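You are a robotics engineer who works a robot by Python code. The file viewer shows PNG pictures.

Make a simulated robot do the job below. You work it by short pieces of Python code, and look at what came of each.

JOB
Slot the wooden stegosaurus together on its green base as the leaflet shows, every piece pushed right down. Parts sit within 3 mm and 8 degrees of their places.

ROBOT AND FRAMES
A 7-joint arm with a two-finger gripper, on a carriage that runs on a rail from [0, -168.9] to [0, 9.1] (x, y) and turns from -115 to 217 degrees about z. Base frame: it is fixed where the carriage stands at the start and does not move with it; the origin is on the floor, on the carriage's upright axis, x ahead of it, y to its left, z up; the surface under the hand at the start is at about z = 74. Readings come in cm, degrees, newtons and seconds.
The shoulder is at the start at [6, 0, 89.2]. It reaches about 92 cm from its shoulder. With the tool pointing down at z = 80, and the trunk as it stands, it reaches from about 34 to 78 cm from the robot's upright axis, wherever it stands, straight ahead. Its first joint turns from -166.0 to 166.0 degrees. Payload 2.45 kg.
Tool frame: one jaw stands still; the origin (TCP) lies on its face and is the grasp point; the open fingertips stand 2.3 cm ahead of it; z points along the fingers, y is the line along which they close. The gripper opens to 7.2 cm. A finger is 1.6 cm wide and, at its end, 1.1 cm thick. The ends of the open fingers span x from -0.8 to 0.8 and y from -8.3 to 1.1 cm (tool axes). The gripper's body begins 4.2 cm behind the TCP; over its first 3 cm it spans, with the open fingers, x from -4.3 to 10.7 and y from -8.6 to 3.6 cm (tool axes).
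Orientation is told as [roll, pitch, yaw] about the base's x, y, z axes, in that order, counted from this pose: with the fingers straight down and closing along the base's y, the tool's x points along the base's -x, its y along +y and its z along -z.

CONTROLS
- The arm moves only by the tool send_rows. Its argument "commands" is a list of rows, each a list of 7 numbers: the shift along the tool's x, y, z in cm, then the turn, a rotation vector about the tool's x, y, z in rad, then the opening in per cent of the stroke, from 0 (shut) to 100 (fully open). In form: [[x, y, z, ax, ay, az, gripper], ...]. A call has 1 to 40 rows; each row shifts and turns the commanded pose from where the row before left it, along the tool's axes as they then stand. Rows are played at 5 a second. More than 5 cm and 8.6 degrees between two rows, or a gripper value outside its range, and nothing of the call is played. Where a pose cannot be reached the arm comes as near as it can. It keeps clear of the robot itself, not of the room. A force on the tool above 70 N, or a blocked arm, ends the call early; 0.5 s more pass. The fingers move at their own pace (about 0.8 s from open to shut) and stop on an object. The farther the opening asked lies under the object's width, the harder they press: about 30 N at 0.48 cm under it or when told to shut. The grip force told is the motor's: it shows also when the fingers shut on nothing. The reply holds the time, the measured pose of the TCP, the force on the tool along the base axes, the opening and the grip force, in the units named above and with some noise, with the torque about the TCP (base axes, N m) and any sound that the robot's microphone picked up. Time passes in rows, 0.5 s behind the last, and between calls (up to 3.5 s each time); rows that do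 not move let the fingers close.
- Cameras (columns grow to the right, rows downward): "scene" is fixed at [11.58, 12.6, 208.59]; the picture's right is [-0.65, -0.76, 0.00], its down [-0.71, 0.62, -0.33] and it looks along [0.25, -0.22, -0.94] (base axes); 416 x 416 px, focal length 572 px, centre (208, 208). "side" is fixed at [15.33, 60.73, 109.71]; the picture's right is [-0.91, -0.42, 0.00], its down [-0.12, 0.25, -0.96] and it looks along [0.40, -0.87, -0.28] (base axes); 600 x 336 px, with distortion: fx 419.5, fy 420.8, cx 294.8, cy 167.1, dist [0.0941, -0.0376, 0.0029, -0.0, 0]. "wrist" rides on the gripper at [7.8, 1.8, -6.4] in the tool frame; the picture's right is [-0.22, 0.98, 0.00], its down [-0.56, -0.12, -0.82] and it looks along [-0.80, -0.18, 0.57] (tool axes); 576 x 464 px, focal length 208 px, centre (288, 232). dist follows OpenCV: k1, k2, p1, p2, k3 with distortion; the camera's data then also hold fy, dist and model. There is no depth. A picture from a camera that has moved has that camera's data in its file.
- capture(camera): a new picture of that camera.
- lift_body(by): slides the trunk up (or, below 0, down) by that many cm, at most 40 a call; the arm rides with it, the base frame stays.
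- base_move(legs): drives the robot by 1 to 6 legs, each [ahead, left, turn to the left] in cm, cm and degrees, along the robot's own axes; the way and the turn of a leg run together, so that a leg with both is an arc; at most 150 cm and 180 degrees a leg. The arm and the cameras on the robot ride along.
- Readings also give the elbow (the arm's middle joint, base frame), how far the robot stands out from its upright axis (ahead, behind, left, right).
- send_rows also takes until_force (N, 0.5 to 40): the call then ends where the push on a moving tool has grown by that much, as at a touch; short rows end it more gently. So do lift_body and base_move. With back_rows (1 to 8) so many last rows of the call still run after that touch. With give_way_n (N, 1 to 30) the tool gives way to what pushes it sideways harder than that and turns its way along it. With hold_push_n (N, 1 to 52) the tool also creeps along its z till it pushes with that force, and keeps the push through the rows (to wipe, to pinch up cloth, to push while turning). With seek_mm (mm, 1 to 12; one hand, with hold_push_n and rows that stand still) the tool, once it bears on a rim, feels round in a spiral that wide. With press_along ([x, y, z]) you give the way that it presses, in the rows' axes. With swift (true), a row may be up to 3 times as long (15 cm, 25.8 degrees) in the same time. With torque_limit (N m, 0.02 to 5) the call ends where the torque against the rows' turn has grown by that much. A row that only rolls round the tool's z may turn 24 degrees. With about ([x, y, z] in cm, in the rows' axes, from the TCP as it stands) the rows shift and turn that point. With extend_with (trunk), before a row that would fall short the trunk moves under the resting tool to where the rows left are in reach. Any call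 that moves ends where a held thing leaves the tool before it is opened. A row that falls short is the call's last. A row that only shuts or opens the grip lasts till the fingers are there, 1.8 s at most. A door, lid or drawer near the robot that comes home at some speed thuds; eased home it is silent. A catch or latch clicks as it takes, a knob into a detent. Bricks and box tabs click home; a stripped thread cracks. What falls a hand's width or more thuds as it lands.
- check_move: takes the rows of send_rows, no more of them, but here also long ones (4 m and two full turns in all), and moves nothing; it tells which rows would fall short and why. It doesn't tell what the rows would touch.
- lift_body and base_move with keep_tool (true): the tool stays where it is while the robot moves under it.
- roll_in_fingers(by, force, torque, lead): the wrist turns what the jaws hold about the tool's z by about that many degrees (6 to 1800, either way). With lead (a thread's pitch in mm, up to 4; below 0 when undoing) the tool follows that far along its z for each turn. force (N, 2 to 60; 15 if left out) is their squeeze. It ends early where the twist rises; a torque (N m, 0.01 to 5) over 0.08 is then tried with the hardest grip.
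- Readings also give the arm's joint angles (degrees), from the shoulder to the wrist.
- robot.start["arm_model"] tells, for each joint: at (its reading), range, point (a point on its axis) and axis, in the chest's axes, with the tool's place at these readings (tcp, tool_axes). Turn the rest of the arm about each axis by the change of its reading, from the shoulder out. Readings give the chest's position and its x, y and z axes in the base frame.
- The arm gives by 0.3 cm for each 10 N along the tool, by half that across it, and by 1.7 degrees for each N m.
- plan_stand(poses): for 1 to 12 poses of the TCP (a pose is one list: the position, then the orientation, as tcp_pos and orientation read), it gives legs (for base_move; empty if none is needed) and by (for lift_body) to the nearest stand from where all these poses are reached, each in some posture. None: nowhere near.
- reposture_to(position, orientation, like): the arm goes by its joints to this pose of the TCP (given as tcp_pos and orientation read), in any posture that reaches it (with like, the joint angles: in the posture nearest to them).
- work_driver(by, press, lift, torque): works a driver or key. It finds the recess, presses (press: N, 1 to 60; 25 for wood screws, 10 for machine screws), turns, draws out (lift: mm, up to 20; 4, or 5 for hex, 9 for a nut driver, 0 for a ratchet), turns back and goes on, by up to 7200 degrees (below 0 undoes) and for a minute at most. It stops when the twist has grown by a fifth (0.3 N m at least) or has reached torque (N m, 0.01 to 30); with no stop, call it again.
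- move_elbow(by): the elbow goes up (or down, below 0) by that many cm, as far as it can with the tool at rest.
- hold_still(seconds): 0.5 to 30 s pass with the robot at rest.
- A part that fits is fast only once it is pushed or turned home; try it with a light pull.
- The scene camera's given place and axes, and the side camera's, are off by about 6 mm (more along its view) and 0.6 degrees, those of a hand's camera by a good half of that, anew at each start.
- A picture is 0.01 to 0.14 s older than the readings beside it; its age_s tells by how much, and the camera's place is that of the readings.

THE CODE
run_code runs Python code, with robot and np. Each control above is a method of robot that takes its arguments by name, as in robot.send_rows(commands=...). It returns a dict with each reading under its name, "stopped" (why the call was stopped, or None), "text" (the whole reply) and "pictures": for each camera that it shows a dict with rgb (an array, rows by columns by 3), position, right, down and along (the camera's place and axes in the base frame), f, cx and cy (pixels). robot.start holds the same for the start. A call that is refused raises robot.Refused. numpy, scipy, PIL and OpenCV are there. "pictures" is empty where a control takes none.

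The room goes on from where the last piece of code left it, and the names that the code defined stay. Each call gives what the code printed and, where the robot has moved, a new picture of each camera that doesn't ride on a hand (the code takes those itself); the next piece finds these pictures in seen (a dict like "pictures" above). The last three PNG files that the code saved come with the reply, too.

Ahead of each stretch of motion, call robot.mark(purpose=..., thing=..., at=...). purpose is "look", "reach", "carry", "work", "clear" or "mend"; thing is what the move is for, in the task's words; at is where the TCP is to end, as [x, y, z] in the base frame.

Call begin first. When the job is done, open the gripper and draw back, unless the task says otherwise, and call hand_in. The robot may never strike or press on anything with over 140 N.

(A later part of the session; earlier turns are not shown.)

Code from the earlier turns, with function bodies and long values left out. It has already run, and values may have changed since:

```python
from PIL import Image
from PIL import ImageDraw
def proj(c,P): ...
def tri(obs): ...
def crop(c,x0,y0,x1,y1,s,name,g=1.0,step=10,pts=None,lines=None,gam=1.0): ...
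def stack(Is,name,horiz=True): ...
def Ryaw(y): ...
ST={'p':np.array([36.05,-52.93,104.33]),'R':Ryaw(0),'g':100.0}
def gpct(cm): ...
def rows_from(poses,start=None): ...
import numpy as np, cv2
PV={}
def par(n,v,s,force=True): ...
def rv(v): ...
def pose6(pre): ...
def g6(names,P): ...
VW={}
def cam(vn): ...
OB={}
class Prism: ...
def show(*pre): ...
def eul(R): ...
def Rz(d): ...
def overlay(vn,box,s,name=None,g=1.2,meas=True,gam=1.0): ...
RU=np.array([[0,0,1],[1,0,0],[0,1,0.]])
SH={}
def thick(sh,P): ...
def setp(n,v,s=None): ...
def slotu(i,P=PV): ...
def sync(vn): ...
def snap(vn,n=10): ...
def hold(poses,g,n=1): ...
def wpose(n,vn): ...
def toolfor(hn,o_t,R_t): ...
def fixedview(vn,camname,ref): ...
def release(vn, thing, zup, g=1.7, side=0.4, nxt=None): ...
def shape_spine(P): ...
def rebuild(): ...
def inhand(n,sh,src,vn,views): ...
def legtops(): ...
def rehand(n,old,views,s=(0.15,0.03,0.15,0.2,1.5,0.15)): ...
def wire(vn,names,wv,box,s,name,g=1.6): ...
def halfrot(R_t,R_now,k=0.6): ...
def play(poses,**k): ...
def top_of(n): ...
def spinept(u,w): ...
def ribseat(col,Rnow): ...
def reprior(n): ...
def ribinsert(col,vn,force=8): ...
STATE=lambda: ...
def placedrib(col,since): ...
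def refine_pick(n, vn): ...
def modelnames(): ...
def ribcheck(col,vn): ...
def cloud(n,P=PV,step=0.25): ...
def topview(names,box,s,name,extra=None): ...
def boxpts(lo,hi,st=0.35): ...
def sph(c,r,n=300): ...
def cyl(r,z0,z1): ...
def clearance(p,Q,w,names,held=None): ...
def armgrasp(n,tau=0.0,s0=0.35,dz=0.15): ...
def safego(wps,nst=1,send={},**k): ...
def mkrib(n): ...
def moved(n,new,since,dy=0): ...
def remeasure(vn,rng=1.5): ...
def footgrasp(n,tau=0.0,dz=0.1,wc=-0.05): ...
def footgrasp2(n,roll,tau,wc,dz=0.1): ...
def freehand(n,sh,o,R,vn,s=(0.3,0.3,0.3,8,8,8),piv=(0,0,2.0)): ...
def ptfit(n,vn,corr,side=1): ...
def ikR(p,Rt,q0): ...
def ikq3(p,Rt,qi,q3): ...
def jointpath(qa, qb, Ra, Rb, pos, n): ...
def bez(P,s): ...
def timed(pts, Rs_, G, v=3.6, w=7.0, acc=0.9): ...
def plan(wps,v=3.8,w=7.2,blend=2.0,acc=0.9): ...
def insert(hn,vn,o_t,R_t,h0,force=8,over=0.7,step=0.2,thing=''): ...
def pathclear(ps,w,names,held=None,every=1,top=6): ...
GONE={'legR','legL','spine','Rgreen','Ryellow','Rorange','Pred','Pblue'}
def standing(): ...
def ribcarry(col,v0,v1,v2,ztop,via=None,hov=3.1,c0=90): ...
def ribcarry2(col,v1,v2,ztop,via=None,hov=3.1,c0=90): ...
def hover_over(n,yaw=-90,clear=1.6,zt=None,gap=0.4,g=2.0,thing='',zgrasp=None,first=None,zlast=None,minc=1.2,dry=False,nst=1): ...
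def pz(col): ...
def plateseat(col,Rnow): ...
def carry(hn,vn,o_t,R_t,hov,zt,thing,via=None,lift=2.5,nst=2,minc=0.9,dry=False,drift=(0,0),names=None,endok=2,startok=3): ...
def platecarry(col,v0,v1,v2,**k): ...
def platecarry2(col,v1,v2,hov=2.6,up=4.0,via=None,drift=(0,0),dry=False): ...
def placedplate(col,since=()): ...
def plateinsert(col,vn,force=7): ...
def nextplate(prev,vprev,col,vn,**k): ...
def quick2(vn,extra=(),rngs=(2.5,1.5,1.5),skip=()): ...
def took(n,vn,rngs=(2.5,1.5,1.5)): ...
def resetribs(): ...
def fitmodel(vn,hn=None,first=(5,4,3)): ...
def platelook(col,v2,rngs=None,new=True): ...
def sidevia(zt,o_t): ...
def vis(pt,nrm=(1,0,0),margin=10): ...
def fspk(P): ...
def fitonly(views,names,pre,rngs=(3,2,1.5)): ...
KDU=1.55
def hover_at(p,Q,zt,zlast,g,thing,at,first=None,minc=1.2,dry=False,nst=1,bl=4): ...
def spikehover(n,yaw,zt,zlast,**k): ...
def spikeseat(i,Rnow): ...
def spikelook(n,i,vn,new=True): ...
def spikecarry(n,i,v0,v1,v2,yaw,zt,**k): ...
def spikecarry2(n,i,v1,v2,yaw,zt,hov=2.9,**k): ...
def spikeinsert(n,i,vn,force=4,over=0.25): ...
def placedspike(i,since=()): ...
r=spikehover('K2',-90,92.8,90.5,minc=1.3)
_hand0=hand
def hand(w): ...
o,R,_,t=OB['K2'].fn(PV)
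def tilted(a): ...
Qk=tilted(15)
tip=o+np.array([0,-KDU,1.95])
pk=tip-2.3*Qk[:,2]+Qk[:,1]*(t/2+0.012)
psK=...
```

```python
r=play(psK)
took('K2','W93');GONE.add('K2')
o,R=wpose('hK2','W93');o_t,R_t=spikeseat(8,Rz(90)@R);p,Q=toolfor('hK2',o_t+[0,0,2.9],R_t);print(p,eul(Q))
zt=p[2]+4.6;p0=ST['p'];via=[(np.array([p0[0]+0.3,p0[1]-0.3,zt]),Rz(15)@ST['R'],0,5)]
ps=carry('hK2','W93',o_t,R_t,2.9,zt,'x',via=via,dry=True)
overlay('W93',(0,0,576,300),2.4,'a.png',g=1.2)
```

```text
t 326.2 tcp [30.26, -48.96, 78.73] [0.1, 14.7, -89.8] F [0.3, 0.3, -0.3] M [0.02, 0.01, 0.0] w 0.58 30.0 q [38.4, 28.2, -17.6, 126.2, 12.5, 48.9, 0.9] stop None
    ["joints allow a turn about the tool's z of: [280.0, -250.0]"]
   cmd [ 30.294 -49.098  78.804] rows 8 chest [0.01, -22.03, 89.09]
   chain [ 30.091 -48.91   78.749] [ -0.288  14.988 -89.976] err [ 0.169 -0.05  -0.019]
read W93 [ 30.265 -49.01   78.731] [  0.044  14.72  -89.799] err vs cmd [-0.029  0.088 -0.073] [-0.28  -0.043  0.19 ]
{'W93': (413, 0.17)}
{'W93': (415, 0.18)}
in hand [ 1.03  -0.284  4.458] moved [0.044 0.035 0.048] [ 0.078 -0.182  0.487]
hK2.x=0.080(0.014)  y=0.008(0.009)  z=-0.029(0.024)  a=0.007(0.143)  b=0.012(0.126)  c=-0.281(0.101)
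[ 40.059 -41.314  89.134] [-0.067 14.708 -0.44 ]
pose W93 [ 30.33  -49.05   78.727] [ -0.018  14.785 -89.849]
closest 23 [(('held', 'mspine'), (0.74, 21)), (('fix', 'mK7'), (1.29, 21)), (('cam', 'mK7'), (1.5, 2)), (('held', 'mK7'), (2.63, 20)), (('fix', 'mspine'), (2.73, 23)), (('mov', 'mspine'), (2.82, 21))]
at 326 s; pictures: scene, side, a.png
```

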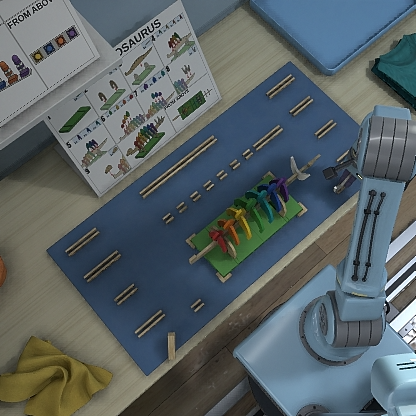

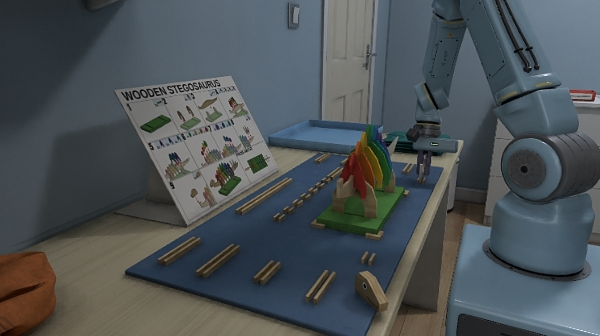

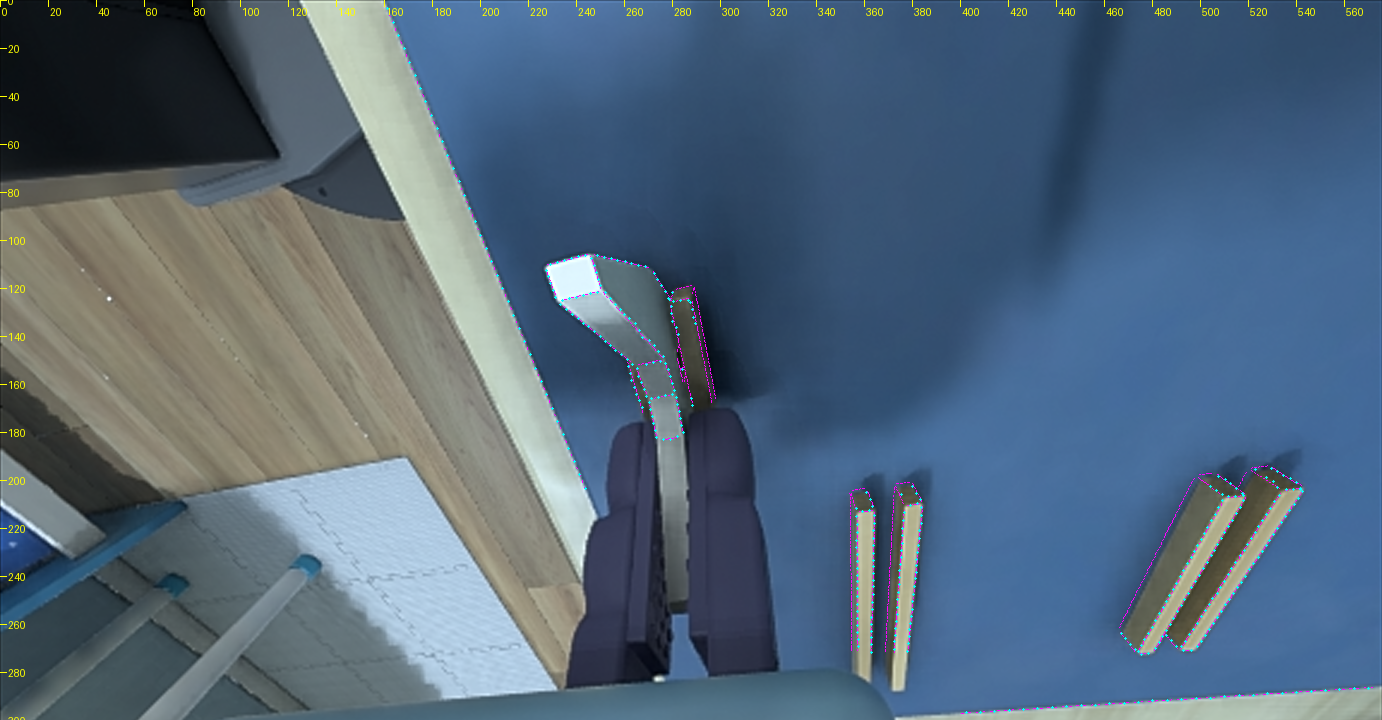

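```python
spikecarry2('K2',8,'W93','W94',-90,zt,via=via)
```

```text
pose W93 [ 30.33  -49.05   78.727] [ -0.018  14.785 -89.849]
closest 23 [(('held', 'mspine'), (0.74, 21)), (('fix', 'mK7'), (1.29, 21)), (('cam', 'mK7'), (1.5, 2)), (('held', 'mK7'), (2.63, 20)), (('fix', 'mspine'), (2.73, 23)), (('mov', 'mspine'), (2.82, 21))]
t 330.9 tcp [39.93, -41.21, 89.05] [0.0, 14.9, -0.3] F [0.1, 0.1, -0.1] M [-0.02, 0.02, 0.02] w 0.58 29.7 q [24.2, 19.3, -2.8, 114.3, -26.0, 70.5, -42.1] stop None
    ['mean force: [0.21, 0.3, 0.09]', "joints allow a turn about the tool's z of: [350.0, -140.0]"]
   cmd [ 40.059 -41.314  89.134] rows 23 chest [0.01, -22.03, 89.09]
   chain [ 39.875 -41.22   89.139] [ 0.14  14.97  -0.445] err [ 0.055  0.01  -0.089]
read W94 [ 39.964 -41.201  89.12 ] [ 0.007 14.899 -0.368] err vs cmd [-0.095  0.113 -0.014] [0.073 0.191 0.054]
{'W94': (1500, 0.26)}
{'W94': (1559, 0.21)}
hK2.x=0.068(0.014)  y=0.000(0.008)  z=-0.017(0.022)  a=-0.114(0.122)  b=-0.071(0.113)  c=-0.169(0.100)
mspine.x=-0.082(0.017)  y=0.089(0.011)  z=-0.037(0.026)  a=-0.009(0.112)  b=-0.220(0.146)  c=-0.190(0.048)
W94.x=0.046(0.010)  y=-0.002(0.010)  z=-0.014(0.006)  a=0.006(0.021)  b=-0.037(0.035)  c=-0.062(0.011)
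spike [ 37.882 -41.468  85.044] seat [ 37.909 -41.557  82.189] diff [-0.026  0.085  2.855] [ 0.167  0.071 -0.107]
at 331 s; pictures: scene, side, a.png
```

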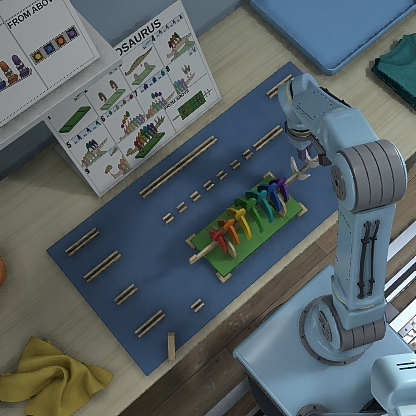

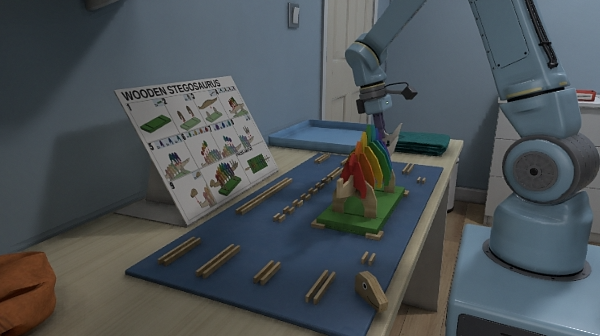

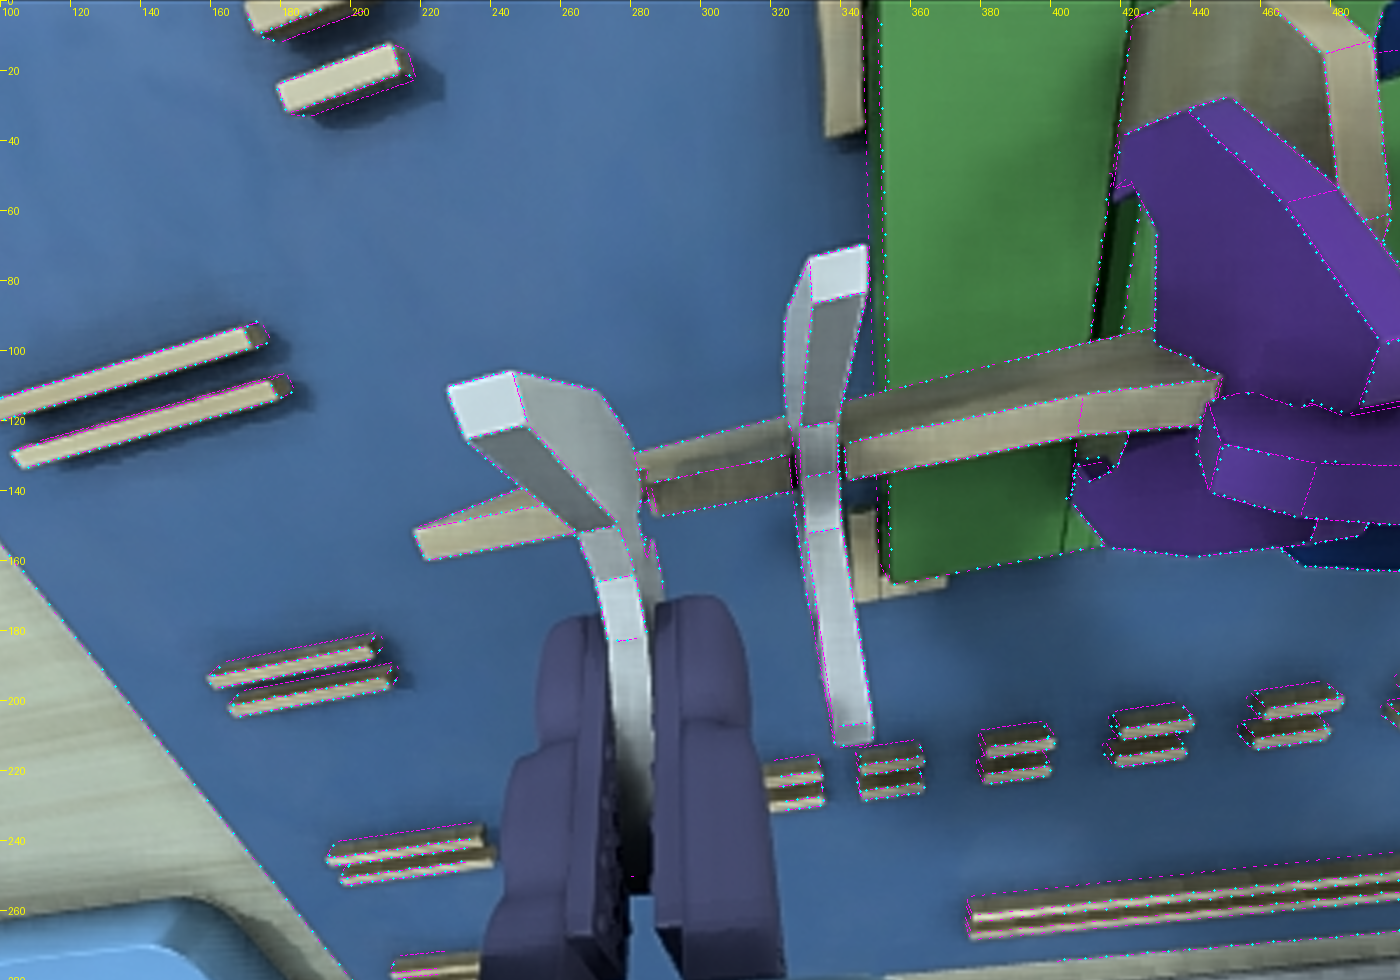

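```python
o,R=wpose('hK2','W94');o_t,R_t=spikeseat(8,R);p,Q=toolfor('hK2',o_t-[0,0,0.25],R_t);cl=clearance(p,Q,0.6,modelnames());print(cl);show('mK7')
if min(v[1] for k,v in cl.items() if k in('body','cam','wrist'))>1.0:
    r=spikeinsert('K2',8,'W94',over=0.22);d=spikelook('K2',8,'W95')
```

```text
{'fix': ('mspine', 0.48, 83.57), 'mov': ('mspine', 0.48, 83.58), 'body': ('mK7', 1.99, 88.96), 'cam': ('mK7', 3.45, 91.33), 'wrist': ('mK7', 6.35, 92.75)}
mK7.x=-0.005(0.016)  y=-0.021(0.010)  z=-0.011(0.026)  a=-0.208(0.148)  b=0.228(0.222)  c=-1.267(0.096)
pose W94 [ 40.009 -41.203  89.106] [ 0.013 14.862 -0.428]
to [ 40.033 -41.281  86.252] [-0.09  14.819 -0.39 ] shift [ 0.023 -0.078 -2.854] [-0.1   -0.043  0.064]
t 334.4 tcp [39.99, -41.32, 85.86] [0.0, 14.9, -0.3] F [-0.1, -0.2, 1.5] M [0.03, 0.03, 0.01] w 0.58 29.6 q [26.1, 22.2, -0.6, 116.4, -25.3, 64.6, -38.7] stop None
    ["joints allow a turn about the tool's z of: [350.0, -160.0]"]
   cmd [ 40.033 -41.281  86.032] rows 15 chest [0.01, -22.03, 89.11]
   chain [ 39.893 -41.292  86.065] [ 0.037 14.926 -0.407] err [ 0.097 -0.028 -0.205]
height over seat -0.3921910883453137
read W95 [ 39.955 -41.328  85.95 ] [-0.012 14.944 -0.349] err vs cmd [-0.078 -0.047 -0.082] [0.076 0.125 0.021]
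{'W95': (1477, 0.28)}
{'W95': (1508, 0.23)}
hK2.x=0.068(0.014)  y=0.001(0.009)  z=-0.020(0.023)  a=-0.074(0.122)  b=-0.069(0.113)  c=-0.156(0.103)
mspine.x=-0.031(0.018)  y=0.065(0.011)  z=-0.035(0.031)  a=0.677(0.107)  b=-0.248(0.152)  c=-0.359(0.051)
W95.x=0.067(0.009)  y=-0.028(0.009)  z=0.037(0.006)  a=-0.011(0.021)  b=-0.081(0.037)  c=-0.067(0.013)
spike [ 37.894 -41.626  81.929] seat [ 37.905 -41.6    81.967] diff [-0.009 -0.027 -0.039] [0.09  0.074 0.076]
at 334 s; pictures: scene, side, a.png
```

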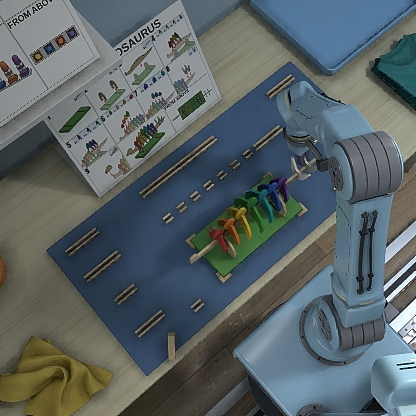

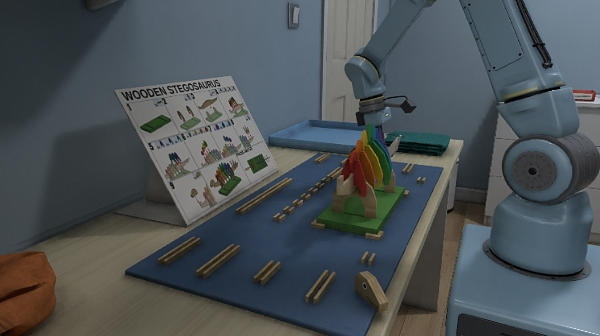

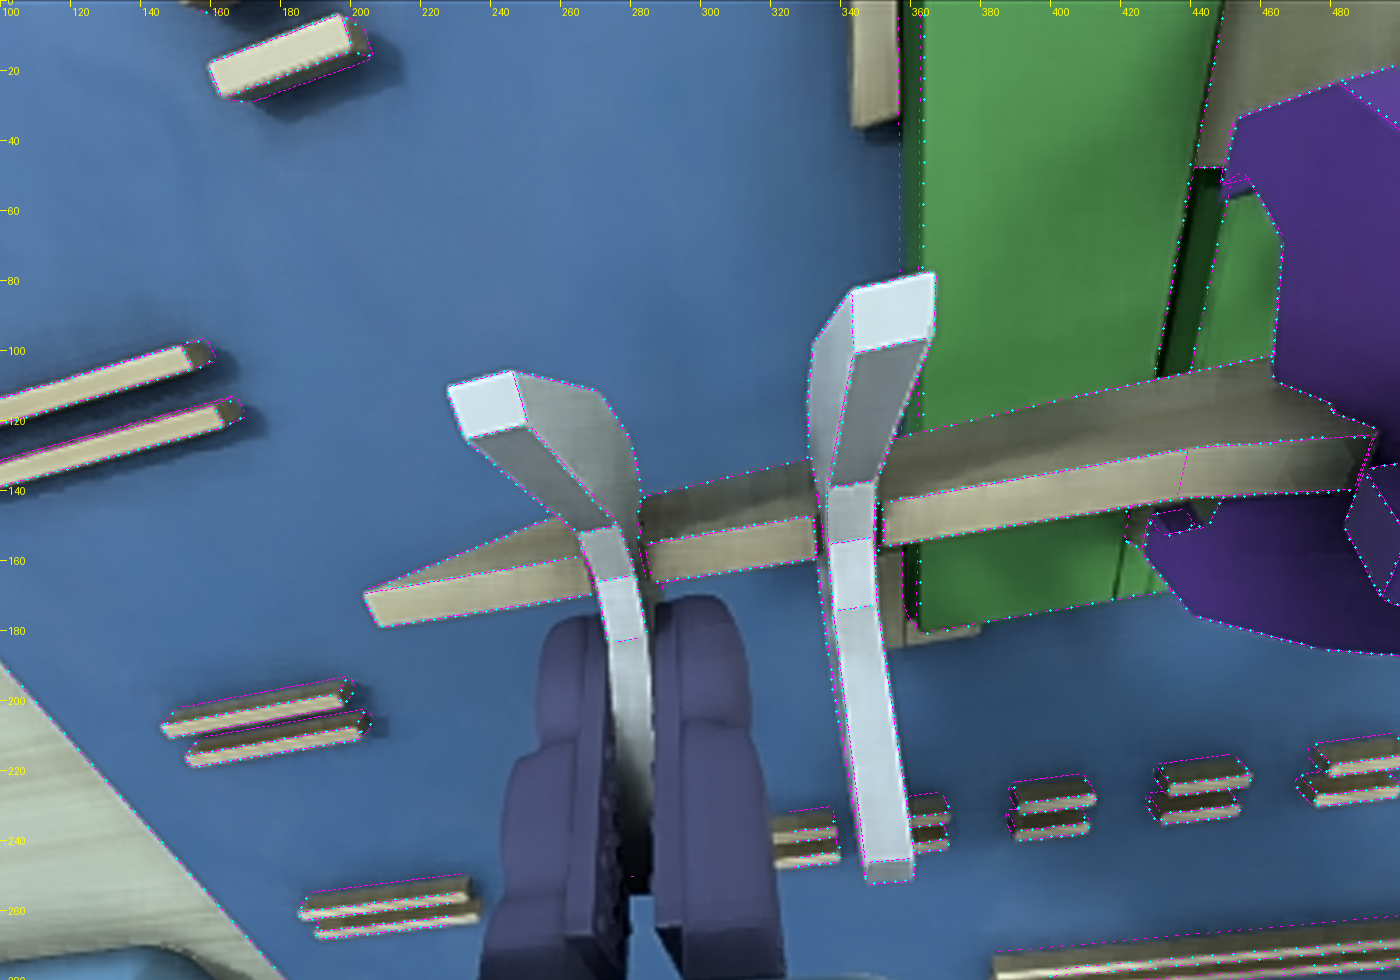

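```python
Is=[]
for v,h in (('W37',60),('W39',50),('W53',45),('W52',45),('W45',45),('W89',45),('W63',30),('D63',24)):
    u,w=proj(cam(v),(27.7,9.7,76.5))[0];Is.append(crop(cam(v),int(u)-h,int(w)-h,int(u)+h,int(w)+h,200/h,'tmp.jpg',g=1.5));print(v,cam(v)['position'])
stack([stack(Is[:4],None),stack(Is[4:],None)],'a.png',False)
Is=[crop(cam('W76'),40,160,150,260,5,'tmp.jpg',g=1.2,step=20),crop(cam('W64'),0,180,140,290,5,'tmp.jpg',g=1.2,step=20)]
Is2=[crop(cam('W84'),0,170,170,300,4,'tmp.jpg',g=1.2,step=20),crop(cam('W68'),0,150,160,280,4,'tmp.jpg',g=1.2,step=20)]
stack([stack(Is,None),stack(Is2,None)],'b.png',False)
```

```text
W37 [24.061 23.065 85.626]
W39 [22.607 23.693 90.316]
W53 [37.116 17.945 89.733]
W52 [37.305 17.941 93.01 ]
W45 [45.976 17.932 88.94 ]
W89 [28.861 -7.345 85.238]
W63 [ 35.918 -21.131  96.912]
D63 [ 15.151  61.085 109.656]
at 334 s; pictures: a.png, b.png
```

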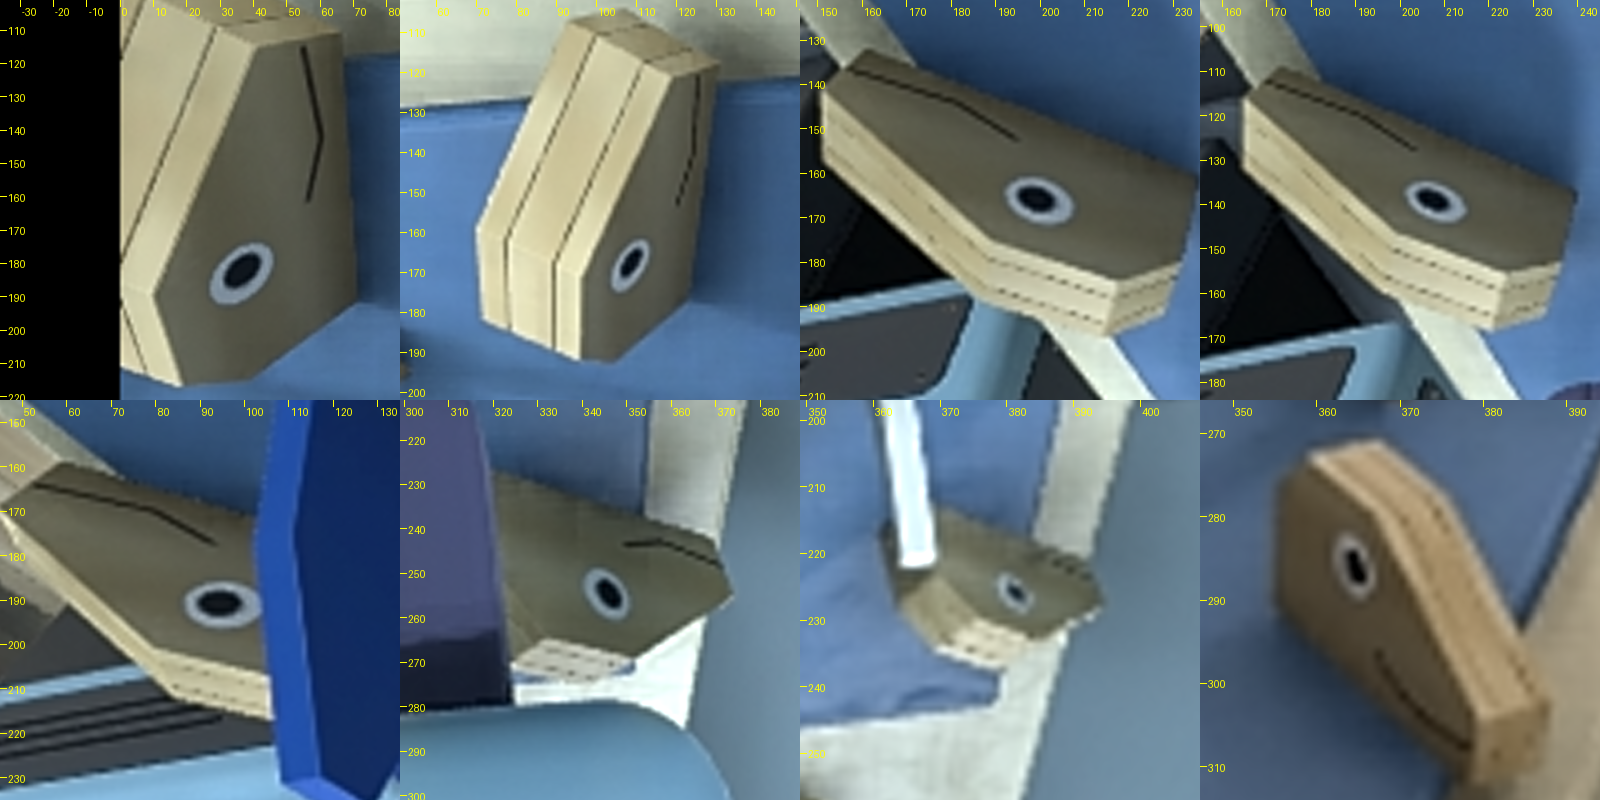

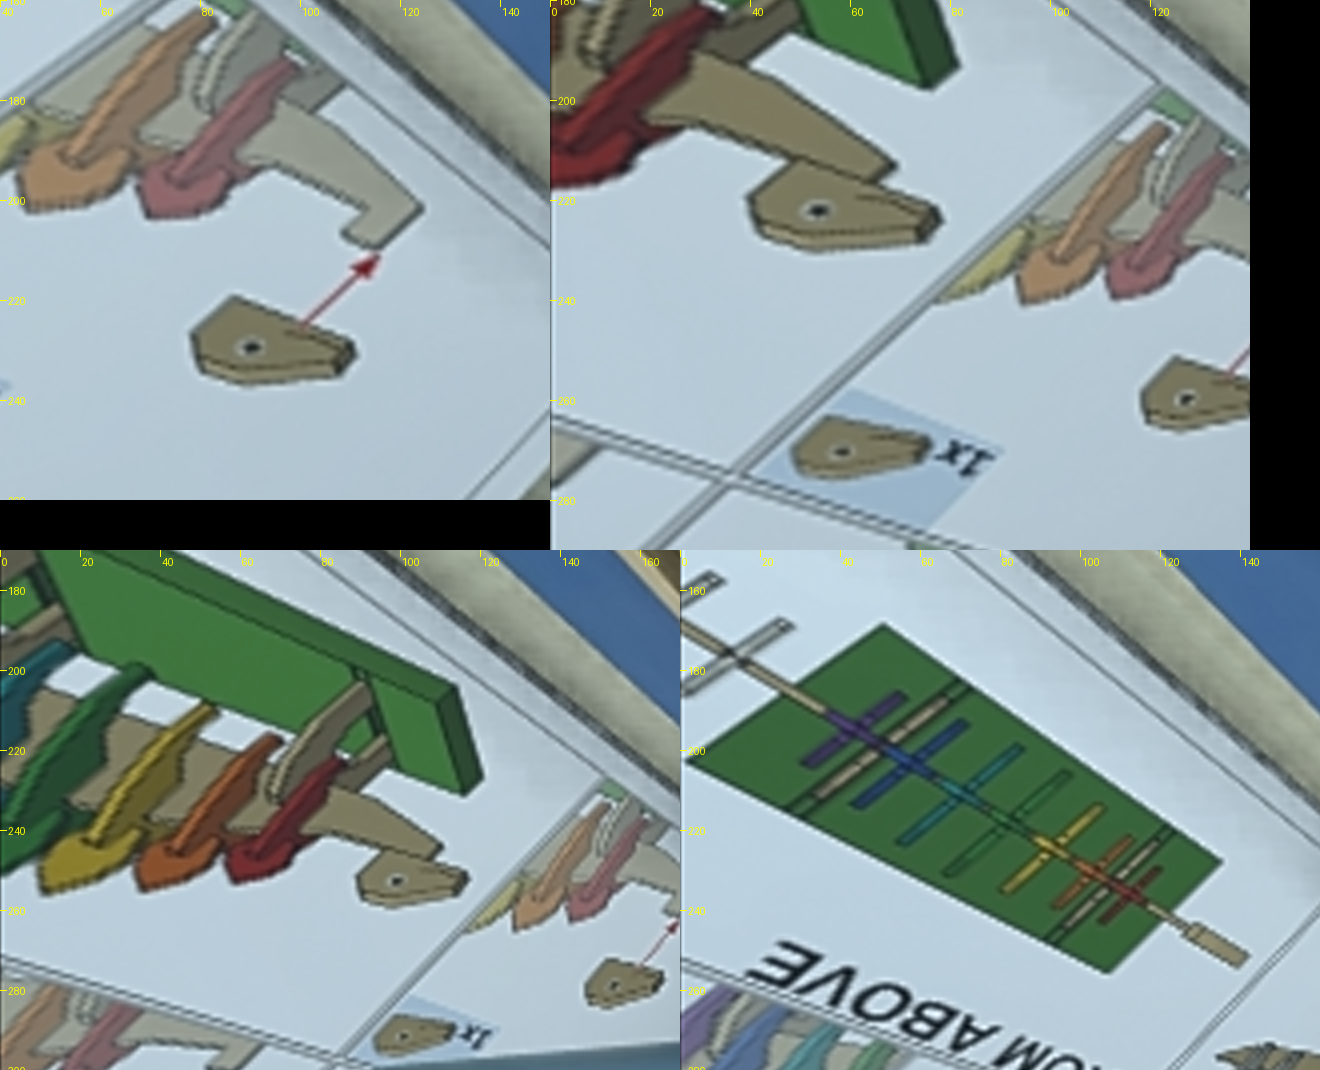

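```python
C=lambda v:cam(v)
pts={'snouttop':[('W37',(39.5,114)),('W39',(119.5,121)),('W53',(151.5,141))],
'frontbot':[('W37',(66,110.5)),('W39',(131,117)),('W53',(160.5,131.5))],
'rearbot':[('W37',(71,191)),('W39',(124.5,174)),('W52',(239.5,137.5))],
'rearmid':[('W37',(39,214.5)),('W39',(105,192.5)),('W53',(231,180)),('W52',(235.5,152.5))],
'toprear':[('W37',(18.5,216.5)),('W39',(97,192)),('W53',(217.5,184.5)),('W52',(224,155))],
'topfront':[('W37',(10,189.5)),('W39',(97,170)),('W53',(189,175)),('W52',(199,145.5))]}
HP={}
for k,ob in pts.items():
    p,e=tri([(C(v),uv) for v,uv in ob]);HP[k]=p;print(k,p,e)
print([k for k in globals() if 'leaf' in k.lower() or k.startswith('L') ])
```

```text
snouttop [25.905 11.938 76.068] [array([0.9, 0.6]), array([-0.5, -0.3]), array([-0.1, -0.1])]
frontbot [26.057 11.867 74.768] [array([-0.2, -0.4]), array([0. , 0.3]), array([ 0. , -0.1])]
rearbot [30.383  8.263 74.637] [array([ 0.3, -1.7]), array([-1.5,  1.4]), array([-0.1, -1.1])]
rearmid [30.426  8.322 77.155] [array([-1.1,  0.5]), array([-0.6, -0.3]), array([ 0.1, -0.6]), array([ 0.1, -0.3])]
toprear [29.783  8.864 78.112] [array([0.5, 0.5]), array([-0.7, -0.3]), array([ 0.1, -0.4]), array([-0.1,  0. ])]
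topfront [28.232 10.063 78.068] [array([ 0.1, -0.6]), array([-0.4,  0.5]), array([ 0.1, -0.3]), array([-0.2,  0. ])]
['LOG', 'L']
at 334 s; pictures: none, as the robot has not moved
```

```python
d=HP['frontbot']-HP['rearbot'];ang=np.degrees(np.arctan2(-d[0],d[1]));print(ang,np.linalg.norm(d))
uh=Rz(ang)@np.array([0,1,0]);nh=Rz(ang)@np.array([1,0,0]);o0=HP['rearbot']-nh*0.72;o0[2]=74.63
UW={k:((p-o0)@uh,p[2]-74.63) for k,p in HP.items()};print(UW)
par('head.t',1.45,0.2)
for k,v in (('fb',UW['frontbot'][0]),('su',UW['snouttop'][0]),('sw',UW['snouttop'][1]),('fu',UW['topfront'][0]),('fw',UW['topfront'][1]),('ru',UW['toprear'][0]),('rw',UW['toprear'][1]),('mu',UW['rearmid'][0]),('mw',UW['rearmid'][1])): par('hd.'+k,v,0.2)
def fhead(P):
    L=lambda k:P['hd.'+k]
    return [[(0.,0.),(L('fb'),0.),(L('su'),L('sw')),(L('fu'),L('fw')),(L('ru'),L('rw')),(L('mu'),L('mw'))]]
SH['head']=fhead
par('head.x',o0[0],0.3);par('head.y',o0[1],0.3);par('head.c',ang,2.0)
zmat=OB['K1'].fn(PV)[0][2];print(zmat,thick('head',PV))
def fH(P): return np.array([P['head.x'],P['head.y'],zmat]),Rz(P['head.c'])@RU,fhead(P),P['head.t']
ob=Prism('head',fH);ob.sh='head'
HV=['W37','W39','W38','W53','W52','W45','W44','W88','W89','W63','W67','W62','W76','W77','W23','W22','D63','S92']
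fitonly(HV,('head',),('head','hd'),(4,3,2,1.5,1.5));show('head','hd')
Is=[]
for v,h in (('W37',60),('W39',50),('W53',45),('W52',45),('W45',45),('W89',45),('W63',30),('D63',24)):
    u,w=proj(cam(v),(27.7,9.7,76.5))[0];Is.append(overlay(v,(int(u)-h,int(w)-h,int(u)+h,int(w)+h),200/h,None,g=1.5))
stack([stack(Is[:4],None),stack(Is[4:],None)],'a.png',False)
```

```text
50.198288424383236 5.631592121762677
{'snouttop': (np.float64(5.7930968430442), np.float64(1.4380612561463408)), 'frontbot': (np.float64(5.630081507123325), np.float64(0.137927377582713)), 'rearbot': (np.float64(2.972524362650787e-16), np.float64(0.007497131675606283)), 'rearmid': (np.float64(0.004887520044318334), np.float64(2.5250248239492663)), 'toprear': (np.float64(0.8456609158116171), np.float64(3.4818476431809557)), 'topfront': (np.float64(2.8049917866957115), np.float64(3.4377986302059327))}
74.63189624593555 1.45
{'W37': (128, 0.55), 'W39': (122, 0.52), 'W38': (84, 0.53), 'W53': (116, 0.3), 'W52': (102, 0.52), 'W45': (69, 0.28), 'W44': (66, 0.28), 'W88': (43, 0.34), 'W89': (36, 0.29), 'W63': (35, 0.21), 'W67': (32, 0.31), 'W62': (27, 0.27), 'W76': (57, 0.25), 'W77': (63, 0.29), 'W23': (10, 0.95), 'W22': (32, 0.49), 'D63': (52, 0.33), 'S92': (16, 0.29)}
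{'W37': (128, 0.56), 'W39': (122, 0.5), 'W38': (82, 0.51), 'W53': (116, 0.3), 'W52': (102, 0.52), 'W45': (68, 0.27), 'W44': (66, 0.28), 'W88': (43, 0.33), 'W89': (36, 0.3), 'W63': (35, 0.2), 'W67': (33, 0.35), 'W62': (27, 0.27), 'W76': (57, 0.25), 'W77': (63, 0.29), 'W23': (10, 0.93), 'W22': (32, 0.49), 'D63': (51, 0.33), 'S92': (16, 0.29)}
head.t=1.456(0.004)  x=30.011(0.010)  y=7.704(0.010)  c=50.787(0.056)
hd.fb=5.607(0.015)  su=5.883(0.015)  sw=1.481(0.006)  fu=2.868(0.019)  fw=3.493(0.006)  ru=0.887(0.016)  rw=3.495(0.006)  mu=-0.018(0.018)  mw=2.494(0.012)
at 334 s; pictures: a.png
```

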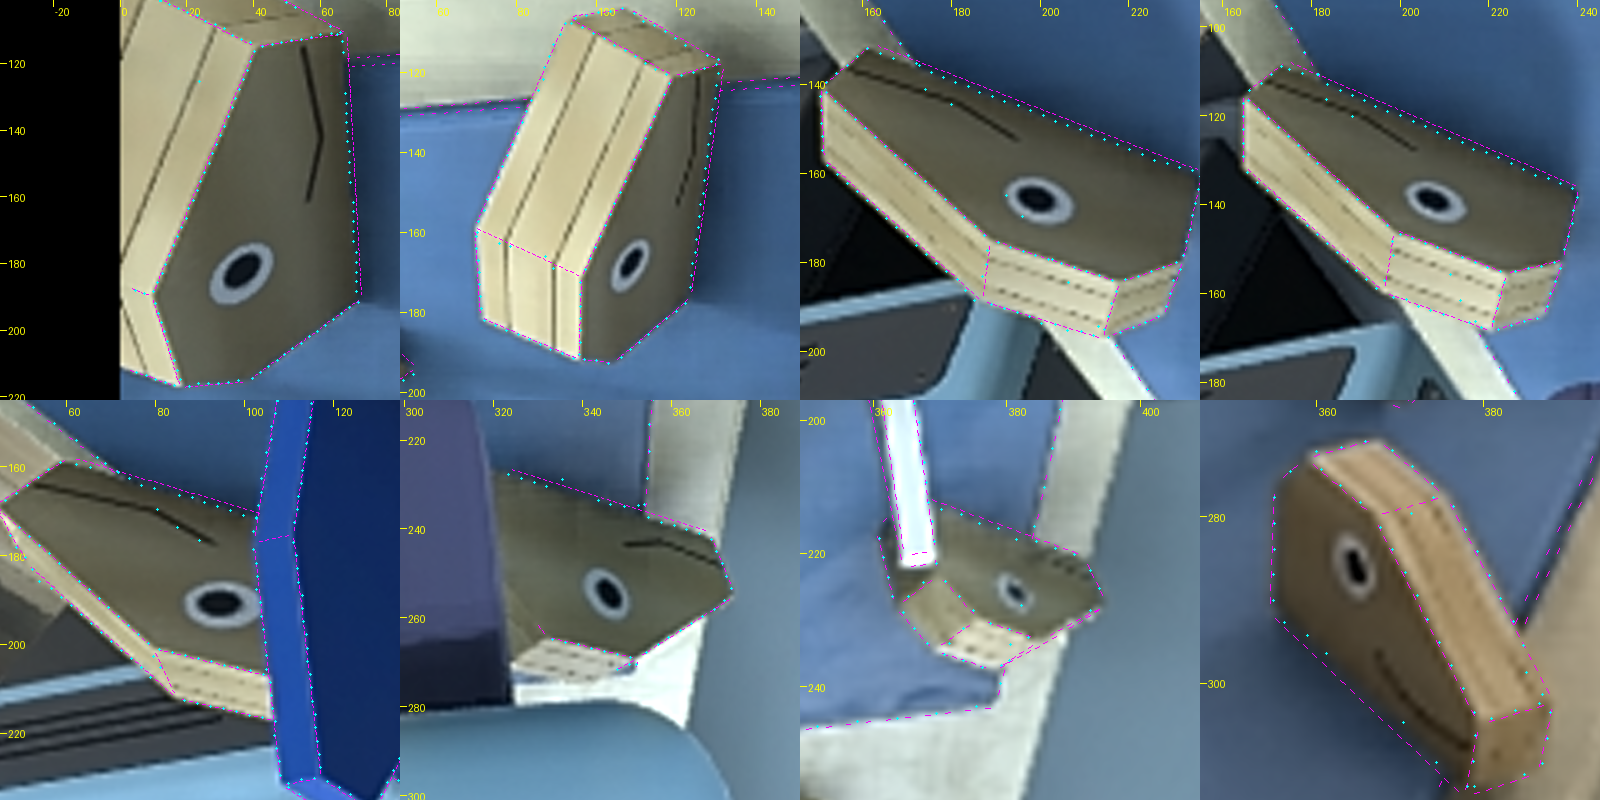

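```python
from scipy.optimize import minimize
LV=['W60','W64','W68','W72','W76','W80','W84','W61','W65','W69','W73','W77','W81','W85']
def lframe(q):
    A=Rz(q[2])@rv([0,np.radians(q[1]),0]);return np.array([q[0],-20,74.0]),A@np.array([0,-1,0]),A@np.array([0,0,1.])
def warp(v,q,ar,br,s):
    o,a,b=lframe(q);c=cam(v);W=int((ar[1]-ar[0])*s);H=int((br[1]-br[0])*s)
    U,V=np.meshgrid(ar[0]+(np.arange(W)+.5)/s,br[1]-(np.arange(H)+.5)/s);P=o+U[...,None]*a+V[...,None]*b
    uv=proj(c,P.reshape(-1,3)).reshape(H,W,2)-0.5;z=(P-c['position'])@c['along']
    ok=(z>1)&(uv[...,0]>1)&(uv[...,0]<200)&(uv[...,1]>1)&(uv[...,1]<288)
    im=cv2.remap(c['rgb'].astype(np.float32),uv[...,0].astype(np.float32),uv[...,1].astype(np.float32),cv2.INTER_CUBIC)
    return im,ok,z
def cost(q,s=5,bl=1.0):
    G=[];M=[]
    for v in LV[:7]:
        im,ok,_=warp(v,q,(-30,12),(0,22),s);g=im.mean(2);g=cv2.GaussianBlur(g,(0,0),bl)-cv2.GaussianBlur(g,(0,0),6);G.append(g);M.append(cv2.erode(ok.astype(np.uint8),np.ones((7,7)))>0)
    t=0;n=0
    for i in range(len(G)):
        for j in range(i):
            m=M[i]&M[j]
            if m.sum()>500: t+=m.sum()*np.corrcoef(G[i][m],G[j][m])[0,1];n+=m.sum()
    return -t/max(n,1)
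best=min(((cost((x,t,0),4,1.5),x,t) for x in (67,67.7,68.5,69.5) for t in (15,20,25,30,35)));print(best)
res=minimize(cost,[best[1],best[2],0],method='Nelder-Mead',options=dict(xatol=0.01,fatol=1e-4,initial_simplex=np.array([best[1],best[2],0])+np.r_[np.zeros((1,3)),np.diag([0.4,2,1.5])]));LQ=res.x;print(LQ,res.fun)
def mosaic(ar,br,s,views=LV,p=6):
    S=0;Wt=0
    for v in views:
        im,ok,z=warp(v,LQ,ar,br,s);w=ok*(20/np.maximum(z,1))**p;S=S+im*w[...,None];Wt=Wt+w
    return S/np.maximum(Wt,1e-9)[...,None]
Image.fromarray(np.clip(mosaic((-30,12),(0,24),35)*1.3,0,255).astype(np.uint8)).save('a.png')
```

```text
(np.float64(-0.939865522691497), 67.7, 30)
[67.995 29.923  1.116] -0.9613014316617613
at 334 s; pictures: a.png
```

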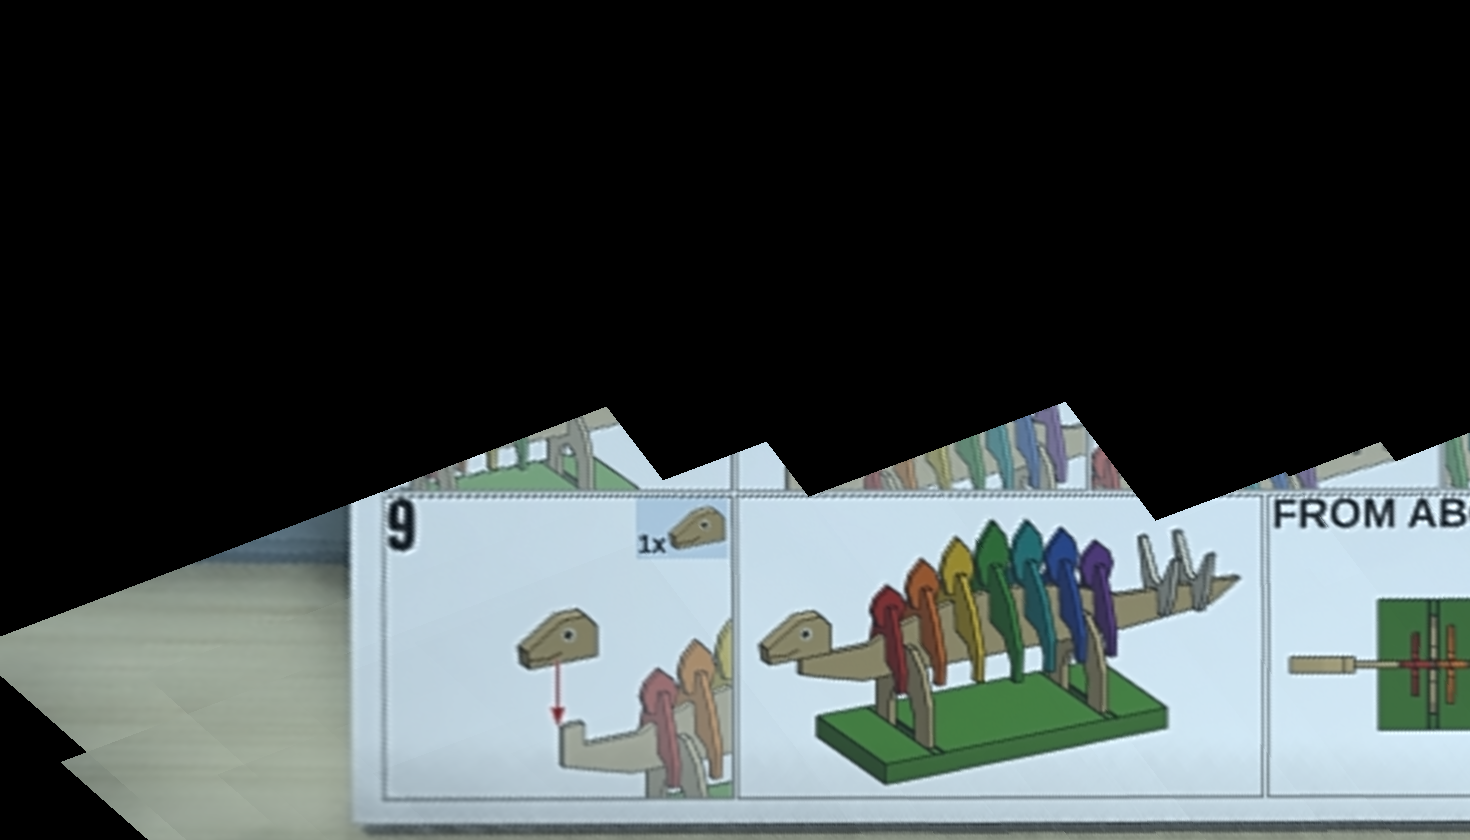

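```python
def gridimg(im,ar,br,s,step=0.5,g=1.3):
    I=Image.fromarray(np.clip(im*g,0,255).astype(np.uint8));d=ImageDraw.Draw(I)
    for x in np.arange(np.ceil(ar[0]/step)*step,ar[1],step): X=(x-ar[0])*s;d.line([(X,0),(X,8)],fill=(255,0,0));d.text((X+2,8),'%g'%x,fill=(255,0,0))
    for y in np.arange(np.ceil(br[0]/step)*step,br[1],step): Y=(br[1]-y)*s;d.line([(0,Y),(8,Y)],fill=(255,0,0));d.text((10,Y-5),'%g'%y,fill=(255,0,0))
    return I
ar,br=(6,21),(2.5,7.5);TOPV=mosaic(ar,br,100);I1=gridimg(TOPV,ar,br,100)
ar2,br2=(-9,6),(1.2,9.6);FINV=mosaic(ar2,br2,100);I2=gridimg(FINV,ar2,br2,100)
stack([I1,I2],'a.png',False)
L=SH['spine'](PV)[0];print([(round(float(u),2),round(float(w),2)) for u,w in L if u>9]);show('base');print([k for k in PV if k.startswith(('base.','b.','bs.'))])
```

```text
[(17.79, 1.67), (17.79, 4.72), (16.0, 4.72), (16.0, 3.1), (11.51, 3.07), (10.04, 3.7), (9.94, 3.58), (9.94, 2.72), (9.26, 2.72), (9.26, 3.92), (9.16, 4.04), (11.71, 0.0)]
base.x=37.996(0.011)  y=-22.975(0.011)  c=0.010(0.046)  h=1.889(0.009)  w=11.988(0.009)  l=25.982(0.017)  s=15.941(0.011)  sw=0.675(0.008)  sl=9.091(0.014)
['base.x', 'base.y', 'base.c', 'base.h', 'base.w', 'base.l', 'base.s', 'base.sw', 'base.sl']
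at 334 s; pictures: a.png
```

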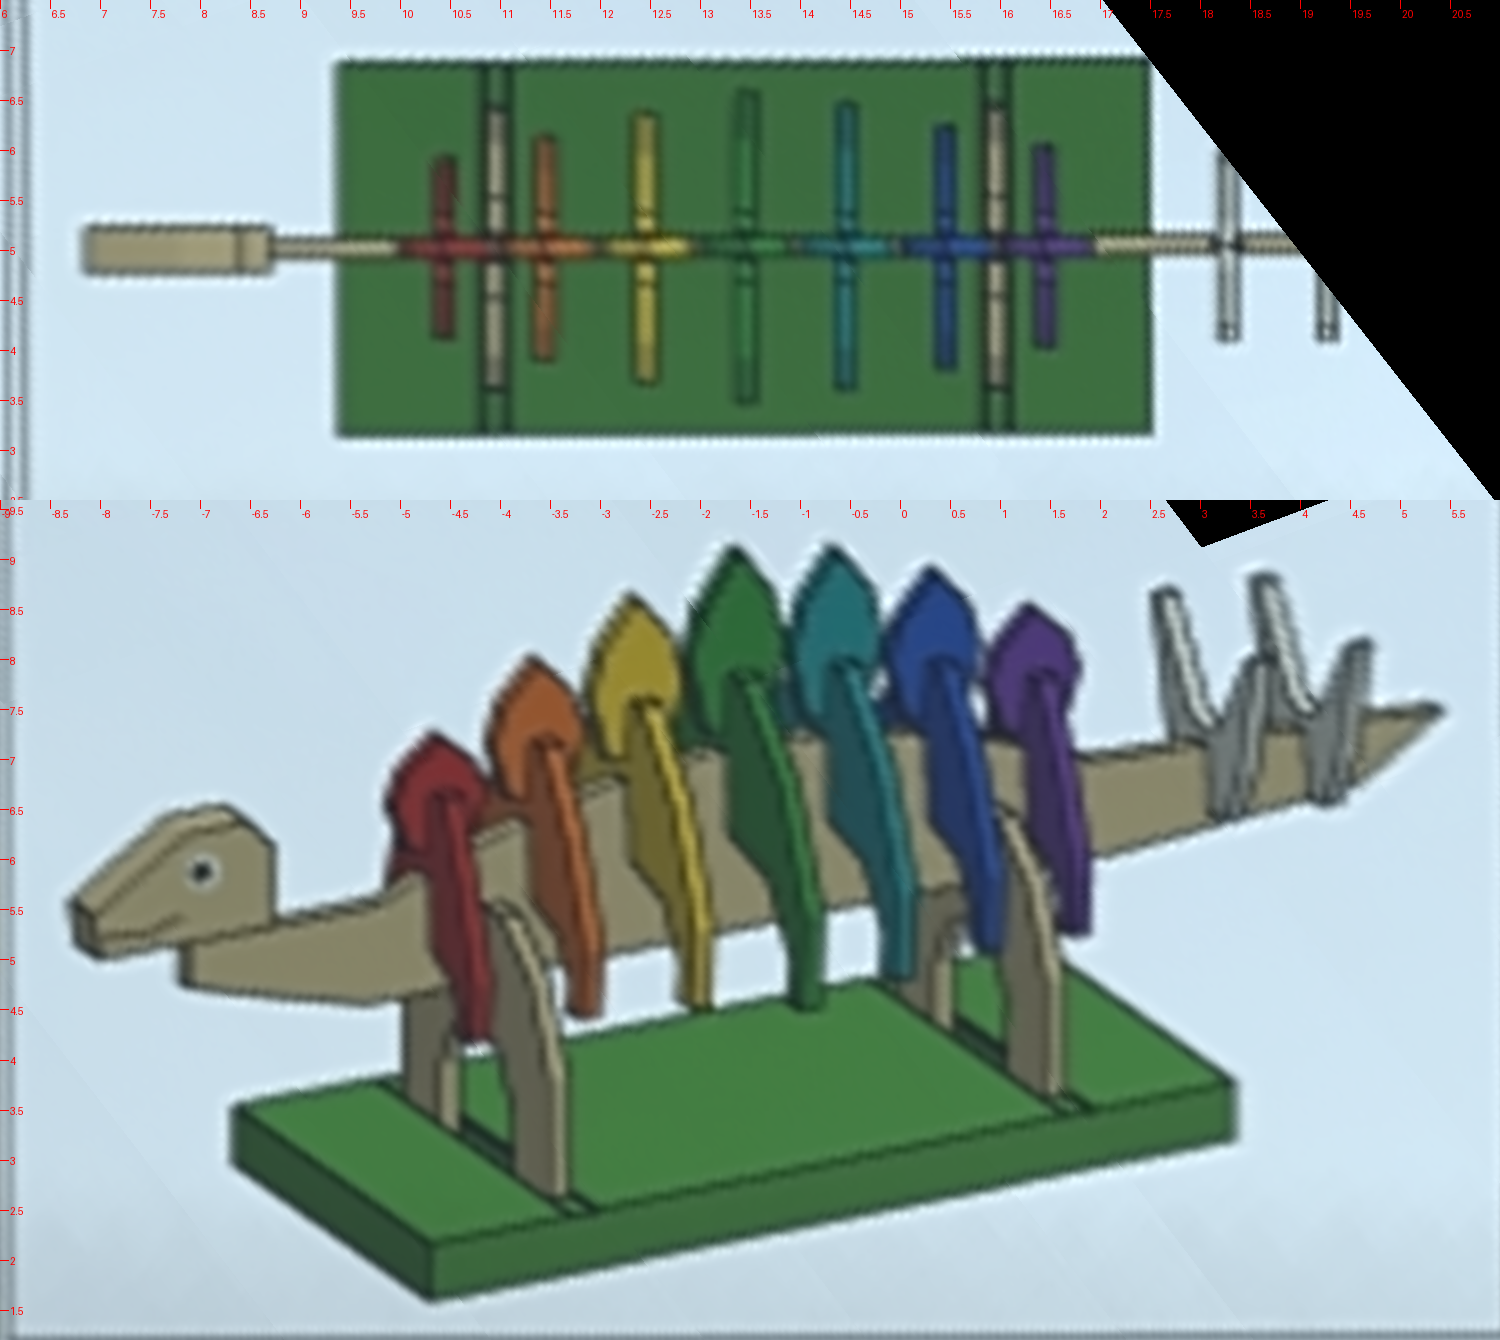

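```python
def prof(im,ar,br,w0,w1,s=100): r0=int((br[1]-w1)*s);r1=int((br[1]-w0)*s);return ar[0]+(np.arange(im.shape[1])+.5)/s,im[r0:r1].mean(0)
def dark(xs,p,x,h=0.08):
    g=p.sum(1);m=np.where(abs(xs-x)<h)[0];i=m[np.argmin(g[m])];a,b,c=g[i-2],g[i],g[i+2];return xs[i]+0.02*(a-c)/(2*(a-2*b+c))
def edge(xs,p,x,h=0.09):
    g=np.abs(np.gradient(p,axis=0)).sum(1);m=abs(xs-x)<h;w=g[m]**4;return (xs[m]*w).sum()/w.sum()
for views in (LV,['W80'],['W81'],['W68'],['W69'],['W60'],['W61']):
    T=mosaic(ar,br,100,views)
    xs,p=prof(T,ar,br,4.88,5.15);h0,h1,h2=dark(xs,p,6.87),dark(xs,p,8.39),dark(xs,p,8.69);e0,e2=edge(xs,p,6.82),None
    xs,p=prof(T,ar,br,4.3,4.6);ribs=[(dark(xs,p,x-0.1,0.06)+dark(xs,p,x+0.1,0.06))/2 for x in (10.44,11.44,12.45,13.46)]
    xs,p=prof(T,ar,br,5.7,6.5);b0=dark(xs,p,9.38)
    k=3.2/np.polyfit(range(4),ribs,1)[0];c=np.polyfit(range(4),ribs,1)@[3,1]
    print(views[:2],'k %.3f c %.3f'%(k,c),'snout %.2f toprear %.2f rear %.2f base end %.2f'%tuple((c-x)*k for x in (h0,h1,h2,b0)))
a3,b3=(-9,-4.5),(4.2,7.2);I=gridimg(mosaic(a3,b3,200),a3,b3,200)
a4,b4=(-16,-11.5),(1.5,7.2);I2=gridimg(mosaic(a4,b4,130),a4,b4,130)
stack([I,I2],'a.png')
```

```text
['W60', 'W64'] k 3.170 c 13.465 snout 20.75 toprear 16.08 rear 15.06 base end 12.61
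['W80'] k 3.195 c 13.450 snout 20.87 toprear 16.13 rear 15.09 base end 12.69
code135:3: RuntimeWarning: invalid value encountered in scalar divide
  g=p.sum(1);m=np.where(abs(xs-x)<h)[0];i=m[np.argmin(g[m])];a,b,c=g[i-2],g[i],g[i+2];return xs[i]+0.02*(a-c)/(2*(a-2*b+c))
['W81'] k nan c nan snout nan toprear nan rear nan base end nan
['W68'] k 3.205 c 13.459 snout 20.86 toprear 16.16 rear 15.17 base end 12.68
['W69'] k 3.207 c 13.482 snout 20.85 toprear 16.15 rear 15.11 base end 12.65
['W60'] k nan c nan snout nan toprear nan rear nan base end nan
['W61'] k nan c nan snout nan toprear nan rear nan base end nan
at 334 s; pictures: a.png
```

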